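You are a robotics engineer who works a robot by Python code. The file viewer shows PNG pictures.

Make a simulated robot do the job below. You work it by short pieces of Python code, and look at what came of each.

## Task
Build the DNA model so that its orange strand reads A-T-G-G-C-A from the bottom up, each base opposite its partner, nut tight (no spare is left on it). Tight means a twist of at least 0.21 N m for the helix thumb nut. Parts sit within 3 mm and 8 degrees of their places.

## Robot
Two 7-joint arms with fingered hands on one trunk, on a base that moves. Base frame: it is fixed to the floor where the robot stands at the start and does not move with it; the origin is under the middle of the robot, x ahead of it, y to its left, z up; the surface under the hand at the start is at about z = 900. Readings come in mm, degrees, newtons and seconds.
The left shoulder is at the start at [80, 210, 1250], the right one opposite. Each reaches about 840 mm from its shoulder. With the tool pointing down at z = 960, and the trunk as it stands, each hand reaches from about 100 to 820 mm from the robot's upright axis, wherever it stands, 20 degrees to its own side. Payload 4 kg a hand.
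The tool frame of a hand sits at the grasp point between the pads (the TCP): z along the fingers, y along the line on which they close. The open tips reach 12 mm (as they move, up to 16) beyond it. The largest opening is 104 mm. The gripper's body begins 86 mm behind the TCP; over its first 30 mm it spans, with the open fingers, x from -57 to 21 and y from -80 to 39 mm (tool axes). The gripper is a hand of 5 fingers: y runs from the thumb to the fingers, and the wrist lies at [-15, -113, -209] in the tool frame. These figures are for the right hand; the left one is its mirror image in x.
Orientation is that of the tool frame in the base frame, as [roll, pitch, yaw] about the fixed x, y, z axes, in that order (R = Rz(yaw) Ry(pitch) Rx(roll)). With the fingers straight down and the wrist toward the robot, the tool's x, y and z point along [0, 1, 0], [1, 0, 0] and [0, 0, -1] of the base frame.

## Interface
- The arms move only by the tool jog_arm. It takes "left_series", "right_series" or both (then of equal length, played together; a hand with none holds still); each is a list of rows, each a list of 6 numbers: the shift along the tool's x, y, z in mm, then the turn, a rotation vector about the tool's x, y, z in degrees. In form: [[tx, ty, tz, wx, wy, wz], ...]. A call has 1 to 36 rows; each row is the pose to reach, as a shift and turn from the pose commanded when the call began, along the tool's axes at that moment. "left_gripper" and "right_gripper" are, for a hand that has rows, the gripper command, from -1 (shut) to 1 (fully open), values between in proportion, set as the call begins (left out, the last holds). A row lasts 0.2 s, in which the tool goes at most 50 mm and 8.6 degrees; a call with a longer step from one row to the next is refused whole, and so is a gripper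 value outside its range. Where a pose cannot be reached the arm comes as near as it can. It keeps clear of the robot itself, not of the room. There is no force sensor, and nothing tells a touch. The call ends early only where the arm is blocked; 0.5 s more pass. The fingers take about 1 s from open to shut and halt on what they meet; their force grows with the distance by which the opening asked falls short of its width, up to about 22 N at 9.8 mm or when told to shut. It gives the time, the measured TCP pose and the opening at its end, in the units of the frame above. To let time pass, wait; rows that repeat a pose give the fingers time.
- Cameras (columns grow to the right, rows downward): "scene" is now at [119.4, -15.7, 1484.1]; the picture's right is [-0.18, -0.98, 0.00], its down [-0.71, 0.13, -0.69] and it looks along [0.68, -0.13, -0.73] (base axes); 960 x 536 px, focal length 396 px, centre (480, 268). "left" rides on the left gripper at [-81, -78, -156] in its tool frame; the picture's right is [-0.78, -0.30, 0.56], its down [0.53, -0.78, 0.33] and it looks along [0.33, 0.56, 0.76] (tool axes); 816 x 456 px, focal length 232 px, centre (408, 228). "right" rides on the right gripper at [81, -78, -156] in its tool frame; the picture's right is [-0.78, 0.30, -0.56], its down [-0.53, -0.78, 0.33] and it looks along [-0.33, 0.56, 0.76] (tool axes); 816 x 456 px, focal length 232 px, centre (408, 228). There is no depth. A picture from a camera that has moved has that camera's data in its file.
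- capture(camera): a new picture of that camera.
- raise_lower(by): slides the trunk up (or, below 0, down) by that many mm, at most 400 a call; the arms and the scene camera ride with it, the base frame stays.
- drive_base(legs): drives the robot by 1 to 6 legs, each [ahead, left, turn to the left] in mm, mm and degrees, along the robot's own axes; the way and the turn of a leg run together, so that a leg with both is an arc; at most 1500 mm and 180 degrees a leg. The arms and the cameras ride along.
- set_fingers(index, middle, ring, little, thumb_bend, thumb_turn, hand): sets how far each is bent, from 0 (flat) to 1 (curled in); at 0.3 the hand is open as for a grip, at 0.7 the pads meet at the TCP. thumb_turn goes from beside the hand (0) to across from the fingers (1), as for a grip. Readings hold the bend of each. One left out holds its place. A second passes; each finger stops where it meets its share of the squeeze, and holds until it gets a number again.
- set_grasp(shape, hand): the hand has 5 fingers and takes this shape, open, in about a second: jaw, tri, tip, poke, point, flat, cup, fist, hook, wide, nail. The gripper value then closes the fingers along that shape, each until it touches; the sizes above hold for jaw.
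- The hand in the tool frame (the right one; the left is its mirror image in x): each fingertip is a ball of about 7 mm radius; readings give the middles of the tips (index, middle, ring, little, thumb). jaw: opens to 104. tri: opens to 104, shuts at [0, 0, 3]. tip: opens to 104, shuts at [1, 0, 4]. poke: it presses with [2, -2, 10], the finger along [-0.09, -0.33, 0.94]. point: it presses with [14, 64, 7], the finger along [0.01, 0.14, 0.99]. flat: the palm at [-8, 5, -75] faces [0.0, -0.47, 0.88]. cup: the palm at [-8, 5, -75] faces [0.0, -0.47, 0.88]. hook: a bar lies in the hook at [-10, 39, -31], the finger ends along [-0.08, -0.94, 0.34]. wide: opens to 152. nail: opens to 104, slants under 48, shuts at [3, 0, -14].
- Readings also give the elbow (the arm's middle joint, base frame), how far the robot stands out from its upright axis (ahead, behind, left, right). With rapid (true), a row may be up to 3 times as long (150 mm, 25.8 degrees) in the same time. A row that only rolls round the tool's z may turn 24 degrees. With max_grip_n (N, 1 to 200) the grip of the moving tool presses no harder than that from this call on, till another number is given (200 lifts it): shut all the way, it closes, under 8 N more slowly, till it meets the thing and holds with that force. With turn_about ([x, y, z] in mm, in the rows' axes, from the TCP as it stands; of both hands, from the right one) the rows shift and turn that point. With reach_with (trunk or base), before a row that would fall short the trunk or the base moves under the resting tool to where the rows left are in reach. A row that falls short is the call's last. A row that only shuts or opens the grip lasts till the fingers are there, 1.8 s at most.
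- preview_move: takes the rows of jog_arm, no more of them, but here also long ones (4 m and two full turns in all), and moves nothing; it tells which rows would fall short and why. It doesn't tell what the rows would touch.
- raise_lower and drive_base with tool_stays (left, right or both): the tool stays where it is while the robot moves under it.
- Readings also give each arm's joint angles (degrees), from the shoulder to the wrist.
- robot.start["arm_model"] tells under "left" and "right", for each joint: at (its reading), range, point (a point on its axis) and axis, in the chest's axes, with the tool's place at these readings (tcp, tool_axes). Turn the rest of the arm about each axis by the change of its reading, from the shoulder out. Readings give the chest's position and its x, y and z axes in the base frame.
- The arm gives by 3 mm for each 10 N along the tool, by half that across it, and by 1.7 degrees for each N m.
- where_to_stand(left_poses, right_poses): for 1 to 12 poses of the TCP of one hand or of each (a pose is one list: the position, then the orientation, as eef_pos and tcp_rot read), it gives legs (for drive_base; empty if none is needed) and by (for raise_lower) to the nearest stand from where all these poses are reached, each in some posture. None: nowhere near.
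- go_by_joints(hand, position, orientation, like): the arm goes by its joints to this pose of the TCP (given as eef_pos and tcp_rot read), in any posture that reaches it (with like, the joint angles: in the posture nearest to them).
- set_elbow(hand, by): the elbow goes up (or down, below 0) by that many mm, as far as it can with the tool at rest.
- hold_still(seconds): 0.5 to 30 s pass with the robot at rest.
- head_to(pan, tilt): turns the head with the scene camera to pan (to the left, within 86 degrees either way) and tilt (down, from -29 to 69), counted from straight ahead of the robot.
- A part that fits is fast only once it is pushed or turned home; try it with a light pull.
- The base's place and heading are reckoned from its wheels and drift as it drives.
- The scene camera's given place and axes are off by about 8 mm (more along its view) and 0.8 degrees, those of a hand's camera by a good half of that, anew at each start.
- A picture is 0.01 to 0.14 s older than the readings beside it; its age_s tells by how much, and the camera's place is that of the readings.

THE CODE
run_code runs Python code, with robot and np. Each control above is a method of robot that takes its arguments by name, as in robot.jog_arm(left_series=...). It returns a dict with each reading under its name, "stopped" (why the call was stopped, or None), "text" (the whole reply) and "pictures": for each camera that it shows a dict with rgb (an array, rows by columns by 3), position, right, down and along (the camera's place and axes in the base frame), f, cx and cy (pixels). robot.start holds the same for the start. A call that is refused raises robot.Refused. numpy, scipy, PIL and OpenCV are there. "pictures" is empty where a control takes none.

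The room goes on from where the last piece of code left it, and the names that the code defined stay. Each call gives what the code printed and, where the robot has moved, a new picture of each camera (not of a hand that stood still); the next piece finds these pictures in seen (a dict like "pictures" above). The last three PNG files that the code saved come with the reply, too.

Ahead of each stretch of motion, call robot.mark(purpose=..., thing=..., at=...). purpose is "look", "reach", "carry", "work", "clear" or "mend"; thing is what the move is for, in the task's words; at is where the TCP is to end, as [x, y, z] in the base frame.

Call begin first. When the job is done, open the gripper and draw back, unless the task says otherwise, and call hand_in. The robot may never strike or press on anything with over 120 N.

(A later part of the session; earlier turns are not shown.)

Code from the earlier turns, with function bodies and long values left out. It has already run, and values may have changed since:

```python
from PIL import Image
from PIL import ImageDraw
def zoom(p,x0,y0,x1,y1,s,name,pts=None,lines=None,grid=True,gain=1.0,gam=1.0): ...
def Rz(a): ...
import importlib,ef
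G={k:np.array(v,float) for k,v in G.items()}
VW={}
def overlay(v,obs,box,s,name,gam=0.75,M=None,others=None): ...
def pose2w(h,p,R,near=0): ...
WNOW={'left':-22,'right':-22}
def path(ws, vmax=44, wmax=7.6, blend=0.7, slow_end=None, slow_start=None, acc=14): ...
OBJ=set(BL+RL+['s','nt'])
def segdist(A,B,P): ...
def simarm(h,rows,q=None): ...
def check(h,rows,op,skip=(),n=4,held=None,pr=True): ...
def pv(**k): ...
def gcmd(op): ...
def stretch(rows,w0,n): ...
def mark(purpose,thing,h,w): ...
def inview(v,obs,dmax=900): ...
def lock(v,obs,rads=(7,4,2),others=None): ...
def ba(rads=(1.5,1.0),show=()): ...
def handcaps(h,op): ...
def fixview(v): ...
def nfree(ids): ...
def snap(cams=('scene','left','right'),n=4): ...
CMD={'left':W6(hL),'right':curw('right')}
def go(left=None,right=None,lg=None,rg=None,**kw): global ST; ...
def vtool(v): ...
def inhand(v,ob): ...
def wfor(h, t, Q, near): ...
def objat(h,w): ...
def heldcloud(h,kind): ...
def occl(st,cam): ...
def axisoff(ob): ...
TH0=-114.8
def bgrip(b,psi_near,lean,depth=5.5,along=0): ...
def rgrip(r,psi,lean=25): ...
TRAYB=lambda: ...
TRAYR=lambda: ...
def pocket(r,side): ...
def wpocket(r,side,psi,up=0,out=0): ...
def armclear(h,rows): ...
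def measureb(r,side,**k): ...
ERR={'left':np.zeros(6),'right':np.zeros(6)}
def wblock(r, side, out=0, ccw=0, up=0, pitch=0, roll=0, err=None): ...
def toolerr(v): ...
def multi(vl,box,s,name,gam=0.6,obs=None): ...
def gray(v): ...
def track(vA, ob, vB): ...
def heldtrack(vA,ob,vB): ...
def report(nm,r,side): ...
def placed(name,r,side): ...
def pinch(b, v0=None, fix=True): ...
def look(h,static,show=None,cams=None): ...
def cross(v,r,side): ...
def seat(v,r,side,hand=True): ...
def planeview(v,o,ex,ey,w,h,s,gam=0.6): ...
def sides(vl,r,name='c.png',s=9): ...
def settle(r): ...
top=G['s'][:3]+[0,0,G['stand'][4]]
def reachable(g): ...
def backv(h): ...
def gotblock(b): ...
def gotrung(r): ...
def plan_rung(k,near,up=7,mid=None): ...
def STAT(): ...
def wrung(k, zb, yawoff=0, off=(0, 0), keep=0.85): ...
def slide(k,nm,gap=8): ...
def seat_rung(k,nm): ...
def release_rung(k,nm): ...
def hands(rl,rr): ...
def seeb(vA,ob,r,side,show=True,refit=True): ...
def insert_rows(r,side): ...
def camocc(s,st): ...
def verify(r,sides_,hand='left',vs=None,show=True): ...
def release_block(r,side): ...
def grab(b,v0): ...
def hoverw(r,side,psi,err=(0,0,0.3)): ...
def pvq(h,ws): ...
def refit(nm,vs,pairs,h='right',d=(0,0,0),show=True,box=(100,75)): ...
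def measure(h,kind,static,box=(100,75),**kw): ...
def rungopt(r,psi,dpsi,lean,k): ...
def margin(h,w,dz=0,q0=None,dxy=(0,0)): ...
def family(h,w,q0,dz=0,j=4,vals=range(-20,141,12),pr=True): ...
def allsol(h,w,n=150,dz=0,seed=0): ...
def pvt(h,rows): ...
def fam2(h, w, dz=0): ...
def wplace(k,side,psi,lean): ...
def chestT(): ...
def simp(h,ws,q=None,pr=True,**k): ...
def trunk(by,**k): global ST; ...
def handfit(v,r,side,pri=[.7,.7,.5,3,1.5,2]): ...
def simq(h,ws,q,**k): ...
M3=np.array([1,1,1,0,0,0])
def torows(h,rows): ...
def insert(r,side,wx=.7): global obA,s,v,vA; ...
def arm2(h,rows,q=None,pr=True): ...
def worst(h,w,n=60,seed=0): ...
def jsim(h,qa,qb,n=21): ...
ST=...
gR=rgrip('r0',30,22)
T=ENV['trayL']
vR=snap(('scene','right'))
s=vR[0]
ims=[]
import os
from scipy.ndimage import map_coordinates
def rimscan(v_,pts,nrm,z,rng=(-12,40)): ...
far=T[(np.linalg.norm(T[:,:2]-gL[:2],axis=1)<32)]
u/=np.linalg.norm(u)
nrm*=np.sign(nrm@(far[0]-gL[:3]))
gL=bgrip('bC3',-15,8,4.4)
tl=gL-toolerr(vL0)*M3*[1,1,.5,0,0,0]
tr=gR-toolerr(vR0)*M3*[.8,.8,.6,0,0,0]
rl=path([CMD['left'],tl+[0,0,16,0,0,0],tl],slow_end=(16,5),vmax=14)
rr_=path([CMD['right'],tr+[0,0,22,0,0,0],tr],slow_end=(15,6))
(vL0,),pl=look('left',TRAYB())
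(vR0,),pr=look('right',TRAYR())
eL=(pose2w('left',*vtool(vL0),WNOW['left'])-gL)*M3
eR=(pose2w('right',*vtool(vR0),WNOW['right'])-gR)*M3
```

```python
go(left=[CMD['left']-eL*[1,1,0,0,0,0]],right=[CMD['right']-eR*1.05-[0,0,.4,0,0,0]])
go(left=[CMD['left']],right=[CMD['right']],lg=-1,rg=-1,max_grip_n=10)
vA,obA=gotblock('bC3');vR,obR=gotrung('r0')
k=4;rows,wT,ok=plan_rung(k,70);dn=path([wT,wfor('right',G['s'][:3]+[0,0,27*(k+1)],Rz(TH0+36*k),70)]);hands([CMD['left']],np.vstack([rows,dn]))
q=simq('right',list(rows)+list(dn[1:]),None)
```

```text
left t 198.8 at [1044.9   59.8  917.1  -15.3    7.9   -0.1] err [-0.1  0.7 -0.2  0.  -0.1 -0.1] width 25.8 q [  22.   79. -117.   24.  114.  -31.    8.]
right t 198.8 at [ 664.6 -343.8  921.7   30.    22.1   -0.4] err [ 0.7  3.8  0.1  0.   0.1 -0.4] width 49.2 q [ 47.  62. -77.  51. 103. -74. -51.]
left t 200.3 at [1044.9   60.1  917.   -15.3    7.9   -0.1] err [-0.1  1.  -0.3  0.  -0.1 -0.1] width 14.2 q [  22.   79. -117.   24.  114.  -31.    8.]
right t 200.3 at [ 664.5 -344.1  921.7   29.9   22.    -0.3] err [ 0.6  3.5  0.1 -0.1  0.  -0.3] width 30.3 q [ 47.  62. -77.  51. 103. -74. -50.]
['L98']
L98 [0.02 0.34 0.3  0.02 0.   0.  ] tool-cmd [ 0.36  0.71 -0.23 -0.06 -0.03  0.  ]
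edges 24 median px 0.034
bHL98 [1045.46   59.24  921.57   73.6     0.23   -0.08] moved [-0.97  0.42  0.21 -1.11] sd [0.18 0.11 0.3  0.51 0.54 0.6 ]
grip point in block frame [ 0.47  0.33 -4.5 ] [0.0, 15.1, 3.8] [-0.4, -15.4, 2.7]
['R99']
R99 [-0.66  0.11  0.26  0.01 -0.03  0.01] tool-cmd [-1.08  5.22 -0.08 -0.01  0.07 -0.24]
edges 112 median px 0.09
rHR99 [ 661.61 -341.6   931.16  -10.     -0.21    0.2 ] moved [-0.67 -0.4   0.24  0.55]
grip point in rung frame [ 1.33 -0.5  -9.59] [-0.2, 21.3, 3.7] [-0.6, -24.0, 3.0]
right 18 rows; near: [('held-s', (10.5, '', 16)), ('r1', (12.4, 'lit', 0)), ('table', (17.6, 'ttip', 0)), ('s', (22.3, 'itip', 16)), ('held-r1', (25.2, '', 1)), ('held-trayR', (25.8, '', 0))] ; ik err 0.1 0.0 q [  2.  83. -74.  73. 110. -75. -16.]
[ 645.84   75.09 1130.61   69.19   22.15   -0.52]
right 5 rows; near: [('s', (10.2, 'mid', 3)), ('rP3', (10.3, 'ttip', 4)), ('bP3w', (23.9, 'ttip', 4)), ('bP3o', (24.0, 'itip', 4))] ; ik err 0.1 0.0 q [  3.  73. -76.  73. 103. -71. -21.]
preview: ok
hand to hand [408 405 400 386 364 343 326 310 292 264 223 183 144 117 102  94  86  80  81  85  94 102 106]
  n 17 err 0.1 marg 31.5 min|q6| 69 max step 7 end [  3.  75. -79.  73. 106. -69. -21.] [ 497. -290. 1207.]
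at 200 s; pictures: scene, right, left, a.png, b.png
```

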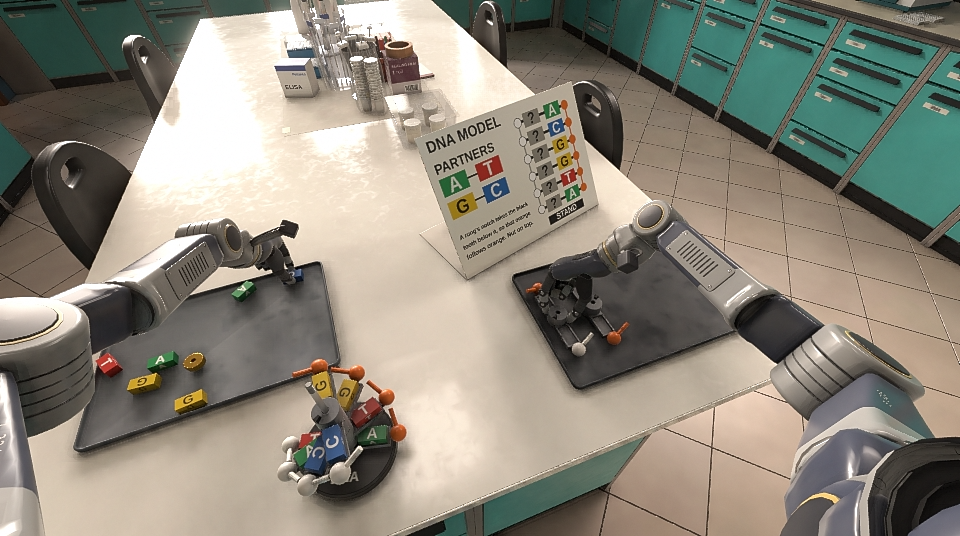

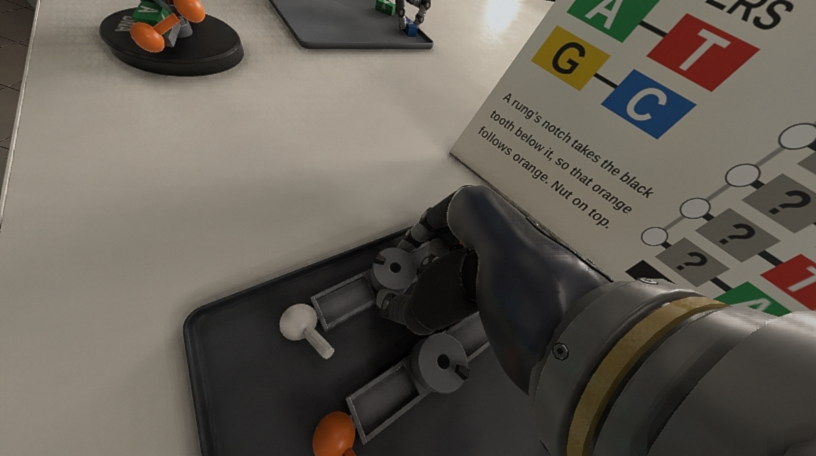

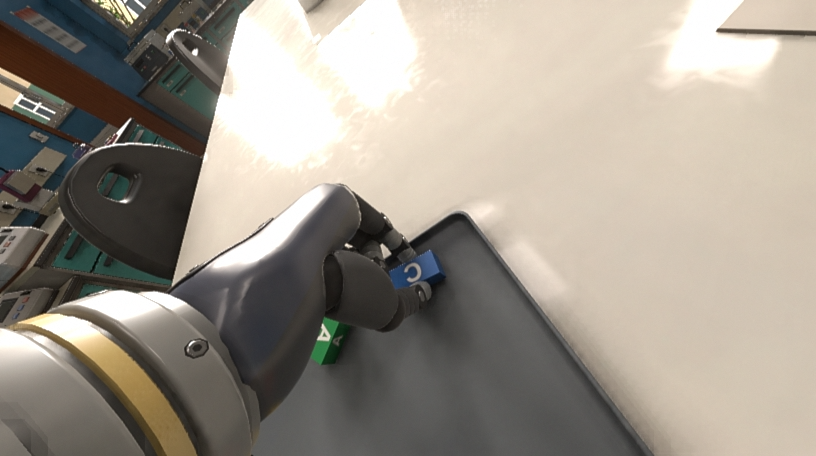

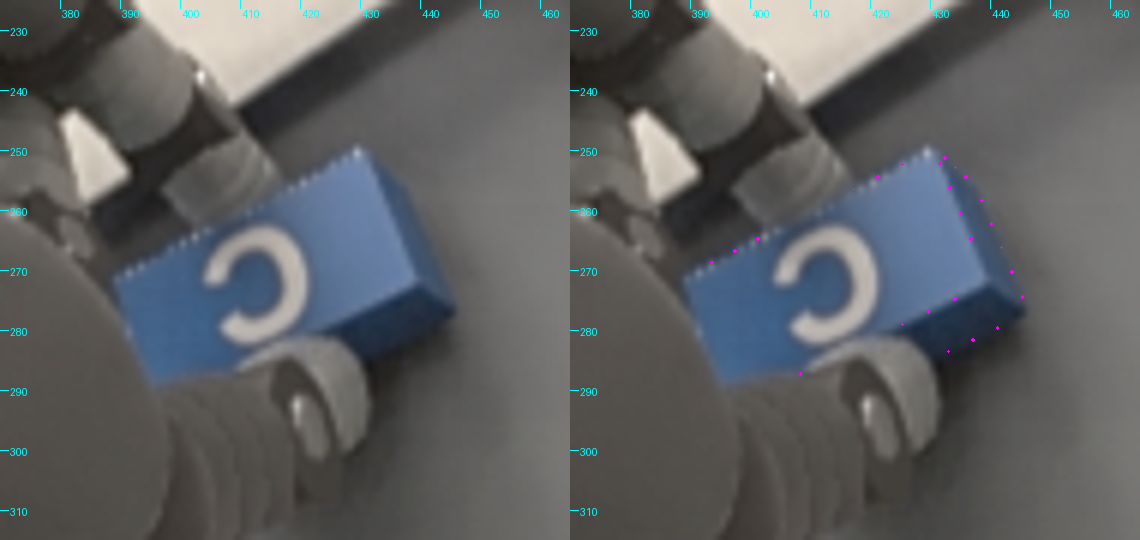

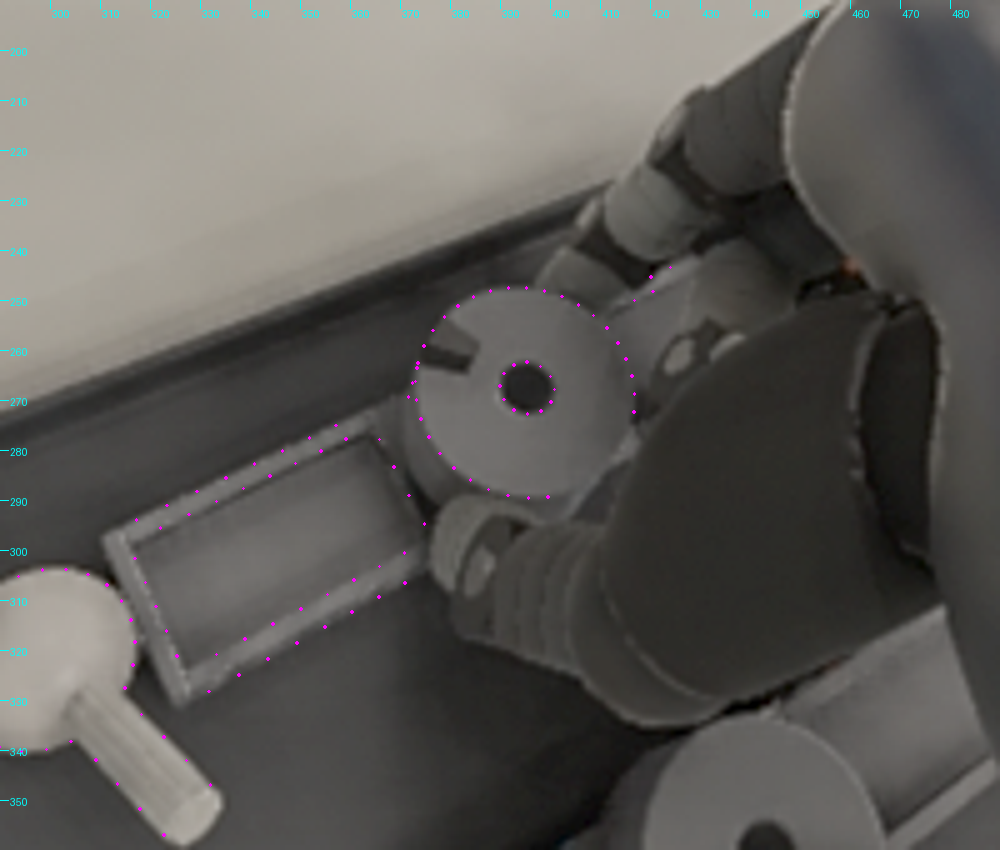

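```python
mark('carry','fifth rung','right',wT);go(right=rows+np.outer(np.linspace(0,1,len(rows))**2,[0,-2,0,0,0,0]))
nm,vs,pairs=measure('right','r',STAT());print(axisoff(nm),(G[nm][3]-TH0-36*k+180)%360-180)
```

```text
right t 204.8 at [ 647.    75.8 1130.8   68.8   21.9   -0.6] err [ 1.2  2.7  0.2 -0.4 -0.3 -0.1] width 29.6 q [  3.  83. -74.  74. 110. -74. -15.]
['S100', 'R100']
edges 777 median px 0.191
rH100 [ 643.88   77.61 1139.72   28.27   -1.11   -1.01] sd [0.14 0.11 0.22 0.08 0.2  0.19] 
 slip in hand [0.02 0.39 1.12] [ 0.28 -0.9   0.8 ] 
 n [array([-0.9 , -0.25,  0.82, -0.  ,  0.  ,  0.03]), array([-1.18, -1.51,  0.36, -0.07, -0.21, -0.01])] 
 tool-cmd [-0.23  4.15  0.55 -0.28 -0.45  0.11]
edges 778 median px 0.187
rH100 [ 643.67   77.58 1139.96   28.27   -1.15   -0.99] slip [-0.01 -0.   -0.07] n [array([-0.95, -0.25,  0.77, -0.  , -0.  ,  0.03]), array([-1.42, -1.52,  0.54, -0.09, -0.28, -0.03])] tool-cmd [-0.47  4.14  0.73 -0.3  -0.53  0.09] [130, 115]
[-0.3   2.16  6.76] -0.9304415049905685
at 205 s; pictures: scene, right, a.png, b.png
```

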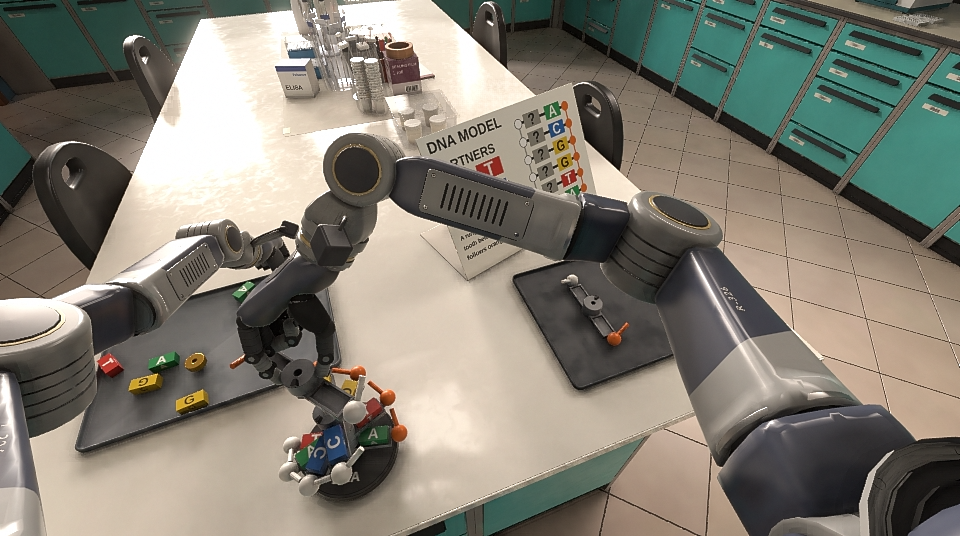

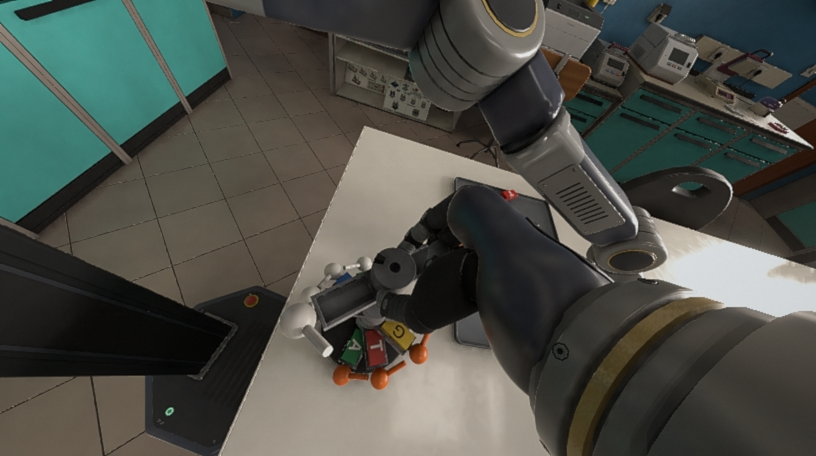

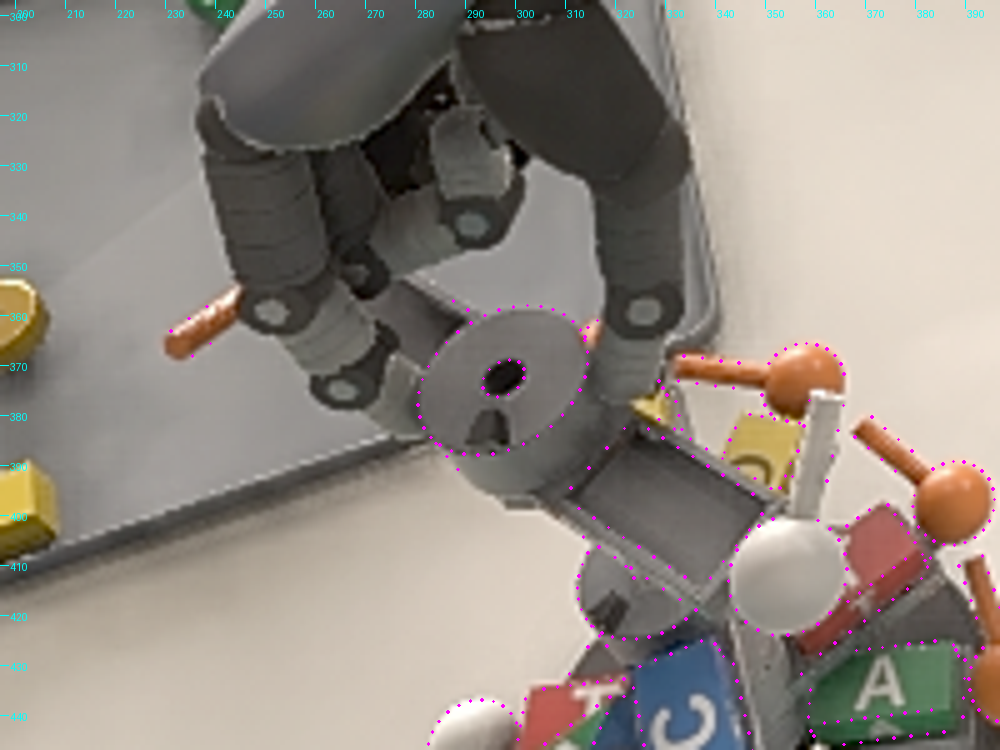

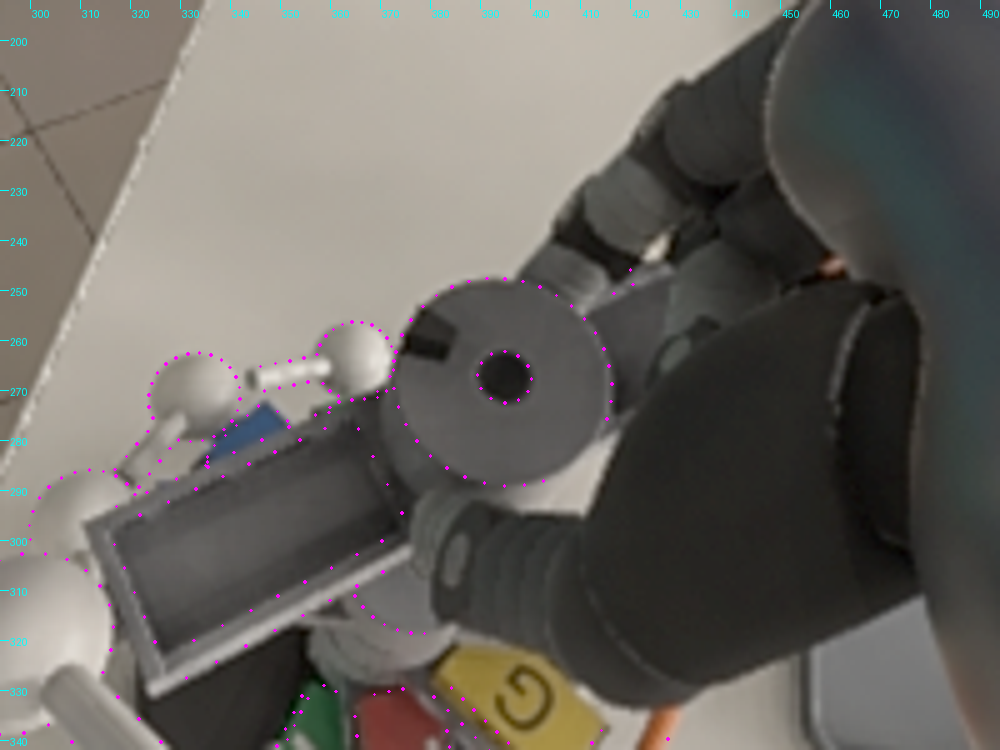

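```python
ERR['right']=toolerr(vs[1]);mark('carry','fifth rung','right',wrung(k,G['s'][2]+27*k))
go(right=[wrung(k,top[2]+z,keep=0.95) for z in(5.5,4,2.5,.5,-2,-5,-8)])
nm,vs,pairs=measure('right','r',STAT());print(axisoff(nm),(G[nm][3]-TH0-36*k+180)%360-180)
```

```text
right t 206.7 at [ 648.    75.5 1115.1   69.8   23.2   -1.3] err [ 1.6  4.7 -0.7 -0.2 -0.3 -0.1] width 29.6 q [  3.  81. -75.  72. 111. -74. -19.]
['S101', 'R101']
edges 780 median px 0.185
rH101 [ 644.65   75.43 1124.4    29.27   -0.39   -0.54] sd [0.12 0.1  0.21 0.09 0.23 0.2 ] 
 slip in hand [0.2  0.02 0.16] [ 0.26 -0.83  0.09] 
 n [array([-0.89, -0.29,  0.66,  0.03,  0.01,  0.02]), array([-2.31, -0.62,  0.94, -0.08, -0.02,  0.05])] 
 tool-cmd [-0.02  4.4  -0.05 -0.23 -0.31 -0.  ]
edges 779 median px 0.172
rH101 [ 644.41   75.46 1124.75   29.27   -0.45   -0.52] slip [-0.02 -0.02 -0.03] n [array([-0.94, -0.19,  0.68,  0.02,  0.01,  0.02]), array([-2.57, -0.57,  1.27, -0.13, -0.06,  0.06])] tool-cmd [-0.28  4.44  0.28 -0.22 -0.37  0.03] [105, 116]
[ 0.22  0.37 -8.45] 0.06679403077410484
at 207 s; pictures: scene, right, a.png, b.png
```

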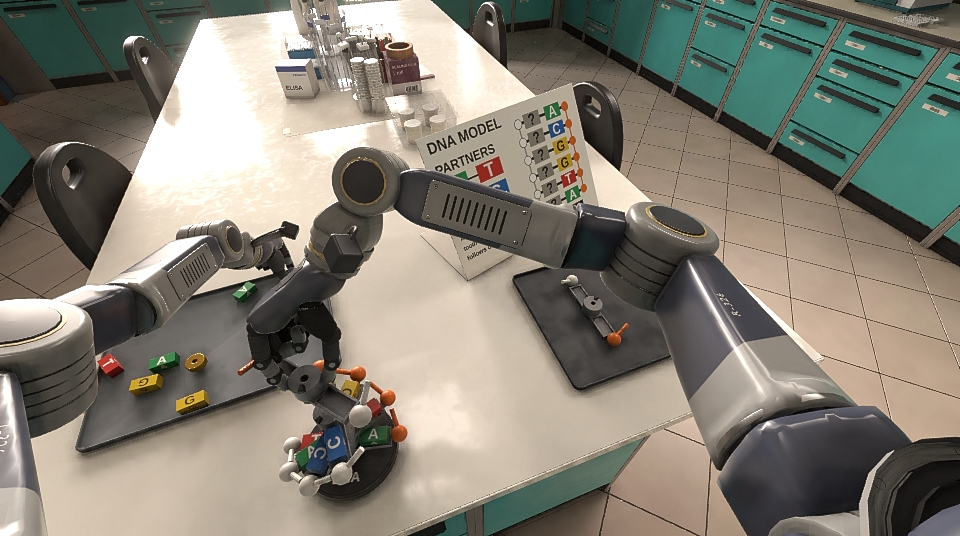

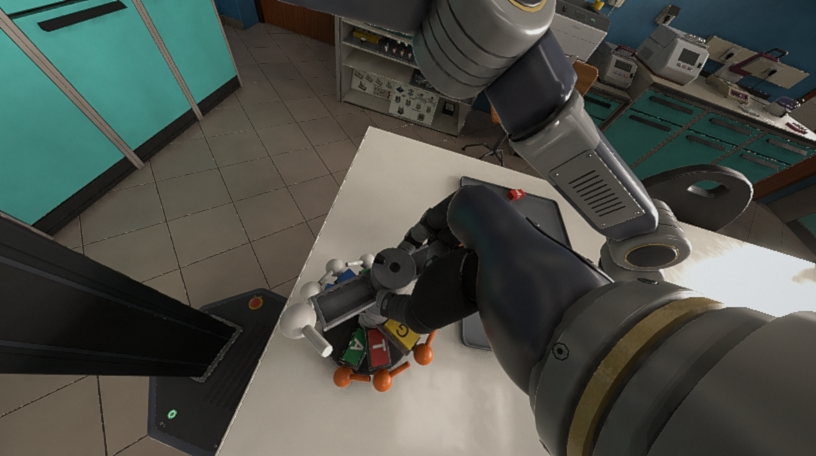

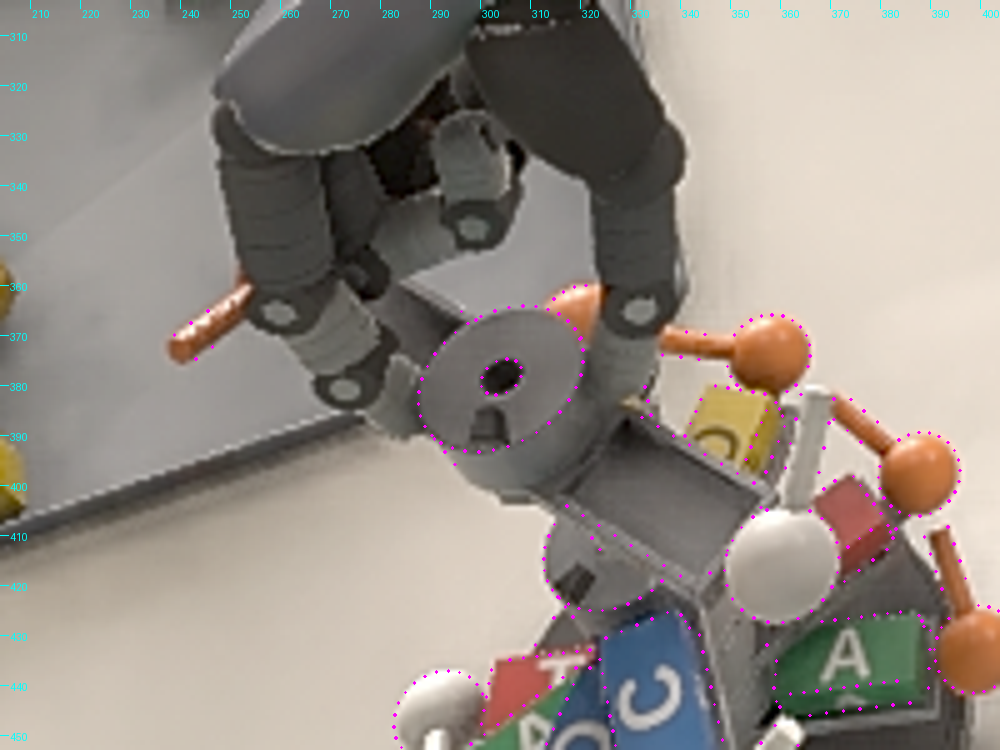

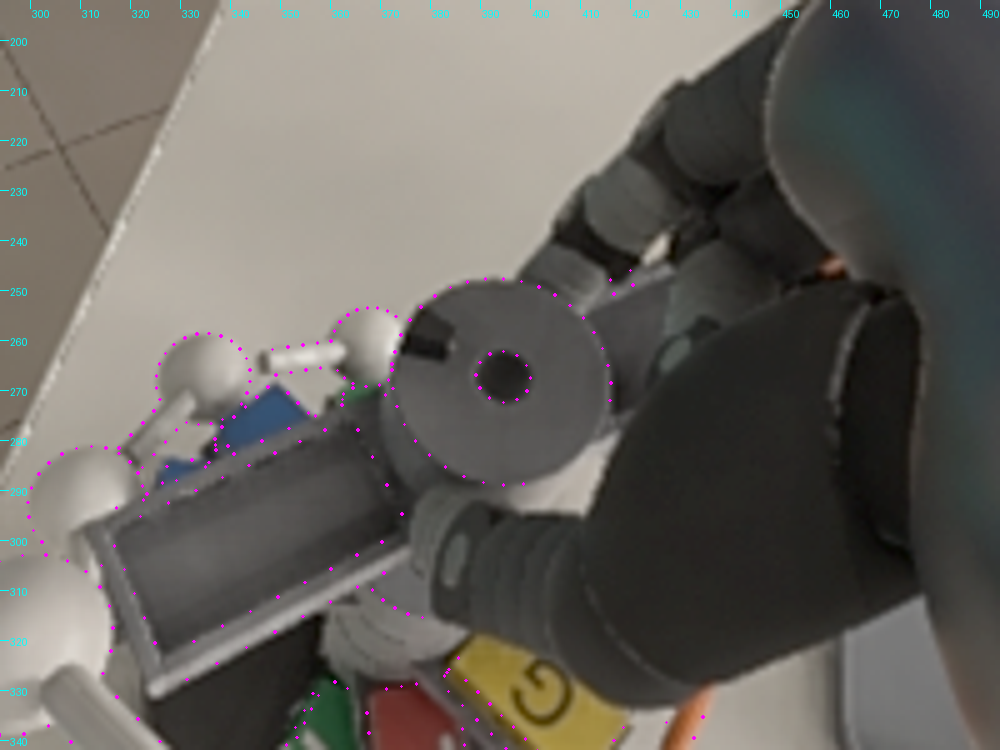

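```python
nm=slide(k,nm)
gap=G[nm][2]-27*(k+1)-G['s'][2]
if 5<gap<11 and np.hypot(*(G[nm][:2]-G['s'][:2]))<1.3 and abs((G[nm][3]-TH0-36*k+180)%360-180)<3:nm=seat_rung(k,nm)
```

```text
right t 208.3 at [ 647.8   74.  1062.5   69.8   23.2   -1.3] err [ 1.4  3.9  0.2 -0.2 -0.3 -0.1] width 29.8 q [  4.  76. -78.  72. 108. -70. -22.]
['S102', 'R102']
edges 867 median px 0.194
rH102 [ 643.72   75.07 1072.55   29.29   -0.38   -0.74] sd [0.08 0.08 0.19 0.1  0.25 0.23] 
 slip in hand [0.32 0.07 0.14] [-0.11 -0.28 -0.  ] 
 n [array([-0.93, -0.13,  0.79, -0.  ,  0.01,  0.02]), array([-1.58, -0.48,  2.11, -0.12, -0.09,  0.02])] 
 tool-cmd [-0.72  4.51  1.59 -0.09 -0.26 -0.01]
edges 868 median px 0.196
rH102 [ 643.65   75.03 1072.77   29.26   -0.41   -0.78] slip [-0.02 -0.01  0.03] n [array([-0.92, -0.13,  0.82, -0.  ,  0.01,  0.02]), array([-1.65, -0.5 ,  2.38, -0.17, -0.11,  0.03])] tool-cmd [-0.79  4.49  1.85 -0.08 -0.29  0.02] [93, 103]
above seat 8.82 off axis [-0.78  0.16] yaw off 0.06
right t 209.6 at [ 647.5   74.4 1056.1   69.2   23.4   -1.6] err [ 1.1  4.2  3.8 -0.4 -0.1 -0.3] width 31.7 q [  4.  75. -79.  73. 108. -69. -22.]
['S103', 'R103']
edges 879 median px 0.204
rH103 [ 643.81   74.89 1064.6    28.55   -0.85   -0.71] sd [0.08 0.08 0.19 0.09 0.25 0.24] 
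 slip in hand [ 0.28  0.21 -1.17] [ 0.58 -0.15  0.37] 
 n [array([-0.19,  0.2 ,  1.18, -0.04,  0.06,  0.03]), array([-1.49,  0.12,  0.1 , -0.04, -0.1 ,  0.03])] 
 tool-cmd [-0.88  4.26  2.6  -0.29 -0.23 -0.22]
edges 882 median px 0.207
rH103 [ 643.77   74.9  1064.62   28.55   -0.87   -0.72] slip [-0.01  0.    0.02] n [array([-0.24,  0.21,  1.12, -0.04,  0.05,  0.03]), array([-1.53,  0.12,  0.13, -0.06, -0.11,  0.04])] tool-cmd [-0.92  4.26  2.64 -0.28 -0.25 -0.21] [93, 106]
above seat 0.66 off axis [-0.67  0.02] yaw off -0.65
at 210 s; pictures: scene, right, a.png, b.png
```

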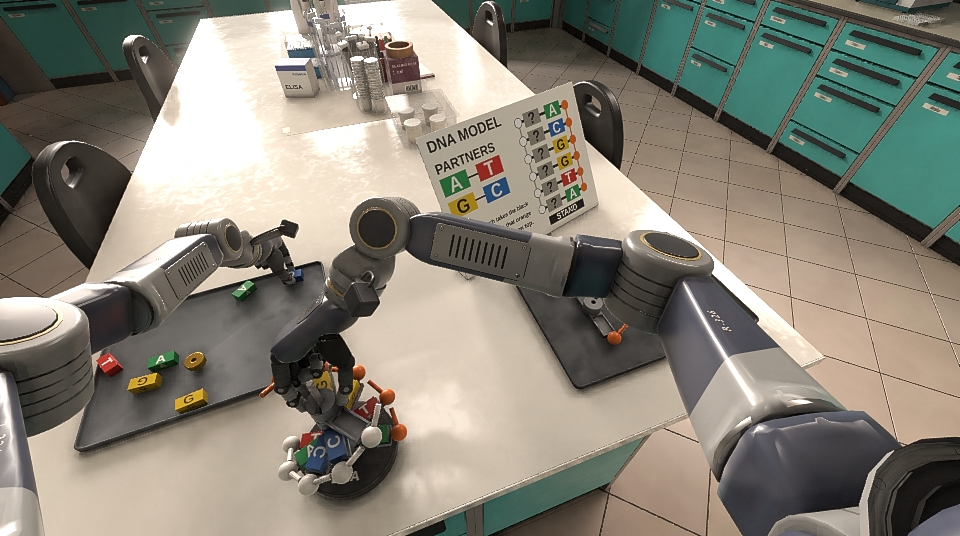

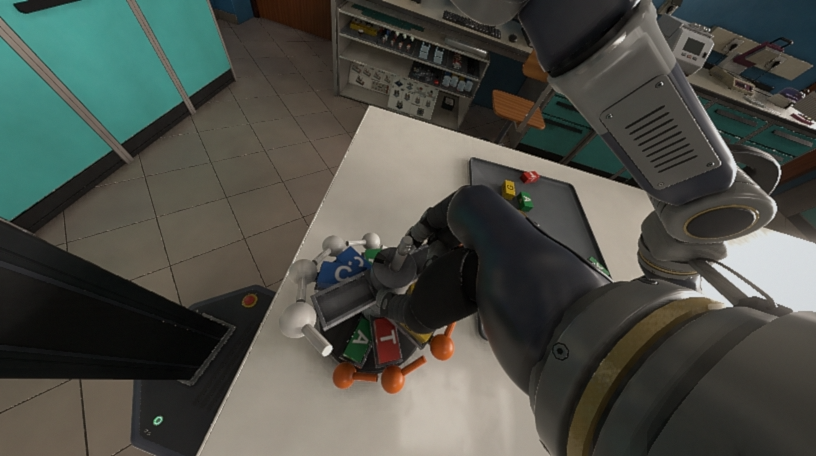

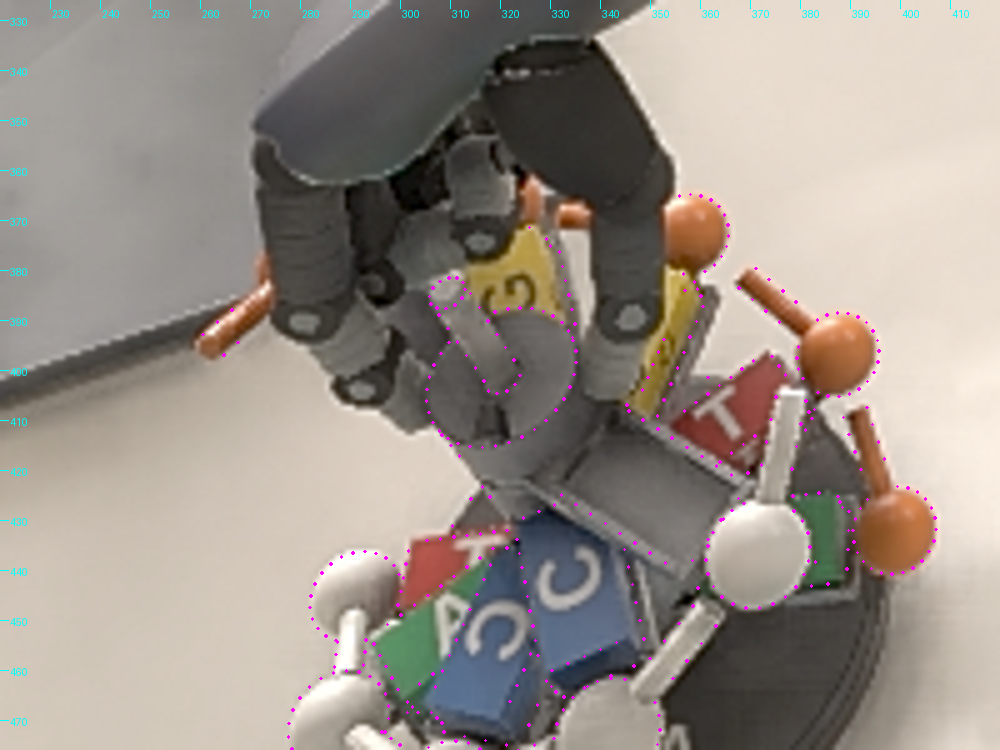

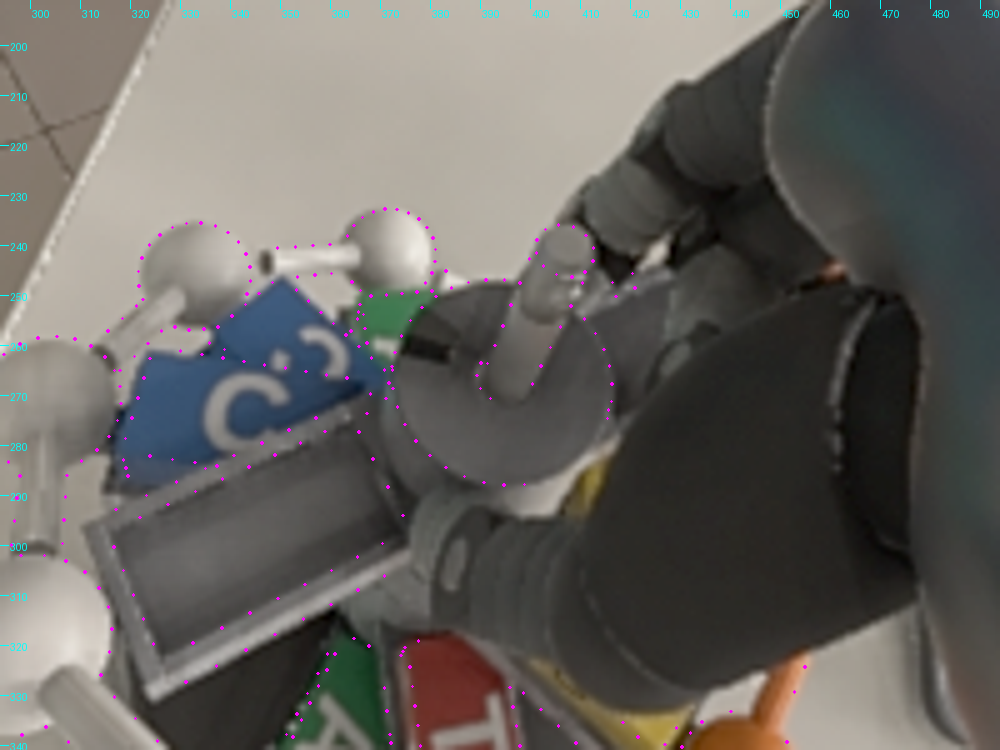

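```python
release_rung(k,nm)
c=CMD['right'].copy()
for ps,ln in((40,18),(50,18),(60,18),(50,25),(70,12)):
    g=rgrip('r1',ps,ln);T=np.r_[top[:2],top[2]+26,ps-103,ln,0];D=T.copy();D[2]=G['s'][2]+27*6-8
    ws=[c,c+backv('right')*50,c+[10,-130,60,-5,0,0],g+[0,20,60,0,0,0],g];q=simq('right',ws,None)
    ws2=[g,g+[0,0,70,0,0,0],[640,-230,1100,ps-50,ln,0],T+[0,-100,25,8,0,0],T,D];q=simq('right',ws2,q);print(ps,ln,pvq('right',ws[1:]+ws2[1:]),check('right',[g+[0,0,30,0,0,0],g],49,pr=False,n=2),check('right',[T,D],49,pr=False,n=2))
```

```text
right t 211.1 at [ 648.2   74.  1050.9   69.2   23.4   -1.3] err [ 1.8  3.8 -1.4 -0.4 -0.1 -0.1] width 50.3 q [  4.  74. -79.  73. 108. -69. -22.]
  n 16 err 0.0 marg 29.2 min|q6| 71 max step 8 end [ 41.  68. -75.  31. 107. -85. -73.] [ 351. -404. 1172.]
  n 20 err 0.1 marg 1.0 min|q6| 60 max step 20 end [ -24.   93.  -95.   89.   62. -111.  155.] [ 545. -160. 1307.]
40 18 ok [('r1', (5.0, 'mid', 1)), ('table', (11.0, 'ttip', 1))] [('s', (7.2, 'mid', 1)), ('rP4', (15.7, 'ttip', 1))]
  n 16 err 0.1 marg 16.8 min|q6| 71 max step 10 end [ 34.  71. -75.  19. 108. -92. -85.] [ 388. -391. 1185.]
  n 20 err 0.1 marg 5.2 min|q6| 60 max step 21 end [ -19.   92.  -94.   95.   57. -107.  147.] [ 543. -182. 1302.]
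50 18 ok [('r1', (5.9, 'mid', 1)), ('table', (11.0, 'ttip', 1))] [('s', (7.1, 'mid', 1)), ('rP4', (14.4, 'ttip', 1))]
  n 16 err 1.8 marg 1.0 min|q6| 71 max step 14 end [ 24.  73. -76.   3. 108. -98. -99.] [ 430. -367. 1199.]
  n 20 err 0.3 marg 1.0 min|q6| 61 max step 21 end [ -15.   94.  -95.  100.   56. -100.  140.] [ 539. -204. 1312.]
60 18 ok [('r1', (6.2, 'ttip', 1)), ('table', (11.0, 'ttip', 1))] [('s', (7.1, 'mid', 1)), ('rP4', (13.6, 'ttip', 1))]
  n 16 err 7.7 marg 1.0 min|q6| 71 max step 18 end [ 25.  73. -76.   3. 110. -98. -89.] [ 423. -371. 1194.]
  n 20 err 6.2 marg 1.0 min|q6| 57 max step 22 end [ -17.   90.  -94.  100.   51. -106.  153.] [ 542. -193. 1292.]
50 25 ok [('r1', (5.1, 'mid', 1)), ('table', (10.9, 'ttip', 1))] [('s', (9.9, 'mid', 1)), ('rP4', (14.4, 'ttip', 1))]
  n 16 err 0.1 marg 7.6 min|q6| 71 max step 12 end [  26.   73.  -77.   10.  106.  -98. -106.] [ 421. -374. 1197.]
  n 20 err 0.1 marg 10.2 min|q6| 64 max step 20 end [-14.  96. -95.  99.  58. -96. 127.] [ 537. -212. 1320.]
70 12 ok [('r1', (6.1, 'ttip', 1)), ('table', (11.0, 'ttip', 1))] [('s', (5.0, 'mid', 1)), ('rP4', (12.8, 'ttip', 1))]
at 211 s; pictures: scene, right
```

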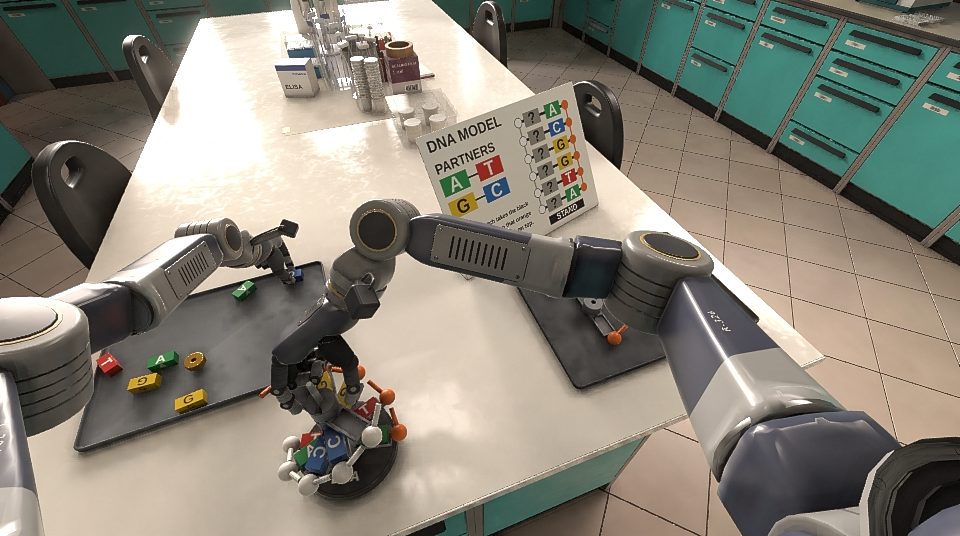

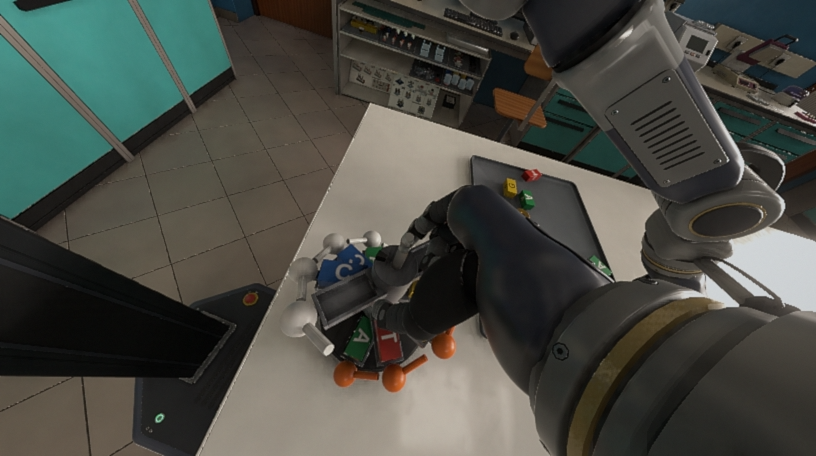

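```python
gR=rgrip('r1',56,12);hR=gR+[0,0,45,0,0,0]
T=np.r_[top[:2],top[2]+26,56-103,12,0];D=T.copy();D[2]=G['s'][2]+27*6-8
rowsR=path([c,c+backv('right')*50,c+[10,-130,60,-5,-3,0],hR+[0,30,40,0,0,0],hR],slow_start=(15,12))
check('right',rowsR,49,n=5);q=simq('right',list(rowsR)+[gR],None);simq('right',[gR,gR+[0,0,70,0,0,0],[640,-230,1100,6,12,0],T+[0,-100,25,8,0,0],T,D],q)
wP=hoverw('rP4','o',-61,err=(-.5,0,0));cL=CMD['left'].copy()
rl=path([cL,cL+[-4,0,50,0,0,0],[820,130,1100,-45,10,0],wP+[10,8,50,0,0,0],wP],slow_start=(10,10),slow_end=(22,8))
rowsL=np.vstack([[cL]*max(0,len(rowsR)-len(rl)+2),rl]);print(len(rl),len(rowsR))
o=check('left',rowsL,20,held=heldcloud('left','b'),n=6);armclear('left',rl);hands(rowsL,rowsR);pv(left=rowsL,right=rowsR)
for x in simarm('left',rl):print(x[0].round(),round(x[1],1),x[3].round())
```

```text
right 16 rows; near: [('rP4', (4.2, 'itip', 0)), ('s', (16.0, 'mid', 0)), ('rP3', (19.0, 'itip', 0)), ('bP3o', (27.8, 'itip', 0)), ('r1', (31.6, 'ttip', 15))] ; ik err 0.0 0.0 q [ 40.  73. -75.  34. 106. -92. -83.]
  n 17 err 0.1 marg 23.1 min|q6| 72 max step 10 end [ 37.  70. -76.  27. 106. -89. -88.] [ 371. -399. 1181.]
  n 20 err 0.1 marg 6.5 min|q6| 63 max step 20 end [ -19.   93.  -93.   93.   59. -106.  137.] [ 543. -182. 1307.]
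hover [ 682.35   95.6  1062.87  -60.41   13.21    0.11]
17 16
left 18 rows; near: [('trayL', (2.3, 'itip', 0)), ('held-rP4', (3.7, '', 17)), ('table', (5.9, 'itip', 0)), ('rP4', (8.9, 'thumb', 17)), ('held-rP3', (10.8, '', 17)), ('held-trayL', (12.1, '', 1))] ; ik err 0.1 0.0 q [  74.  105. -105.  117.  116.  -33.   -7.]
hand/forearm to rod: 260/160 260/168 257/186 236/205 206/214 181/216 165/216 158/220 157/224 135/223 101/217 66/206 46/191 40/179 38/173 37/166 35/161 | elbow [ 595.  452. 1381.] [ 564.  480. 1373.]
hand to hand [107 105 112 150 149 161 191 230 284 334 353 373 397 420 432 436 433 431]
preview: ok
[  22.   80. -117.   25.  114.  -32.    9.] 0.0 [ 699.  260. 1244.]
[  23.   82. -118.   28.  113.  -32.   11.] 0.0 [ 700.  265. 1255.]
[  27.   86. -120.   35.  112.  -32.   15.] 0.1 [ 700.  283. 1278.]
[  33.   92. -120.   48.  111.  -31.   17.] 0.0 [ 693.  315. 1308.]
[  40.   97. -119.   60.  110.  -31.   16.] 0.1 [ 679.  349. 1333.]
[  46.  100. -117.   70.  111.  -31.   13.] 0.1 [ 662.  379. 1351.]
[  53.  103. -114.   79.  113.  -32.    8.] 0.0 [ 641.  407. 1365.]
[  60.  105. -110.   86.  116.  -35.    3.] 0.0 [ 619.  431. 1375.]
[  66.  107. -105.   93.  118.  -37.   -2.] 0.0 [ 595.  452. 1381.]
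[  71.  108. -102.  100.  121.  -40.   -6.] 0.0 [ 575.  468. 1384.]
[ 74. 108. -99. 106. 122. -41.  -8.] 0.0 [ 561.  478. 1385.]
[ 76. 108. -97. 111. 123. -41.  -9.] 0.0 [ 553.  484. 1384.]
[ 76. 107. -99. 115. 122. -39.  -9.] 0.0 [ 552.  485. 1381.]
[  76.  107. -101.  116.  120.  -37.   -8.] 0.0 [ 556.  484. 1378.]
[  75.  106. -102.  116.  118.  -36.   -8.] 0.0 [ 559.  483. 1376.]
[  75.  106. -104.  116.  117.  -35.   -8.] 0.0 [ 562.  481. 1375.]
[  74.  105. -105.  117.  116.  -33.   -7.] 0.1 [ 564.  480. 1373.]
at 211 s; pictures: scene
```

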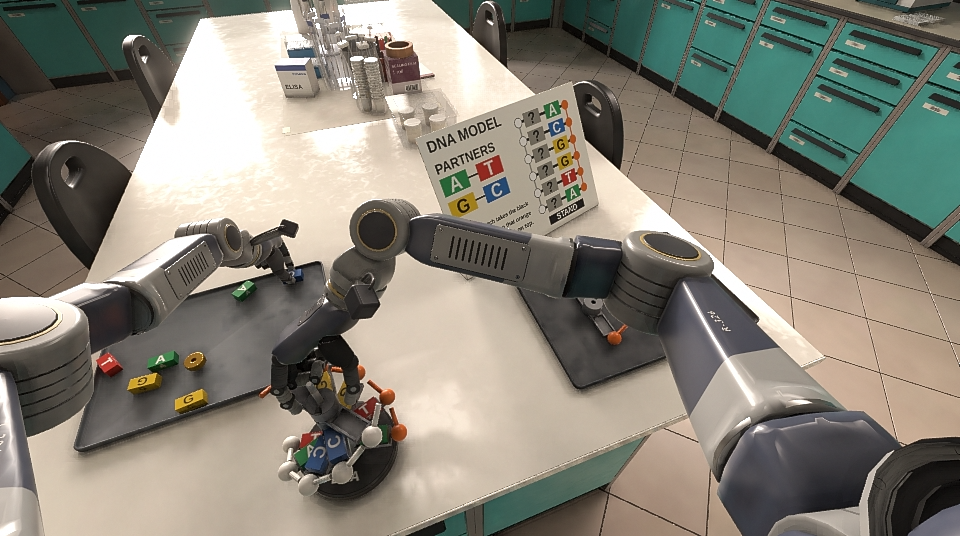

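```python
mark('carry','base C','left',wP);go(left=rowsL,right=rowsR);print(ST['left_elbow'])
v=seeb(vA,obA,'rP4','o');s=cross(v,'rP4','o')
```

```text
left t 217.1 at [ 684.7   97.4 1065.8  -60.3   13.4   -0.1] err [ 2.3  1.8  2.9  0.1  0.2 -0.2] width 14.1 q [ 71.  51. -67. 116.  76. -88.  -1.]
right t 217.1 at [ 645.7 -409.9  968.    56.    11.9   -0.2] err [ 1.3  4.   0.6 -0.  -0.1 -0.2] width 50.8 q [ 41.  73. -75.  36. 106. -92. -82.]
[535.6, 425.1, 1095.9]
['L104']
letter shift px [ 0.11 -0.01] turn 0.04 scale 0.002 match 0.984 -> tool [-0.04  0.01  0.11]
n [-0.48 -0.85  0.25 -0.14 -0.03 -0.26] tool-cmd [ 1.41  0.15  2.28 -0.26  0.23 -0.34] rung [-0.39  0.23] -0.34
bH bottom off pocket (out, ccw, up) [ 2.16 -1.48 11.7 ] yaw -0.59 roll,pitch 0.29 5.22
['S105']
edges 45 median px 0.211
[21, 24] [0.15 0.13 0.3  0.41 0.59 0.5 ]
bX bottom off pocket (out, ccw, up) [ 2.07 -1.02 11.46] yaw -0.33 roll,pitch -0.86 5.26
at 217 s; pictures: scene, right, left, a.png, b.png
```

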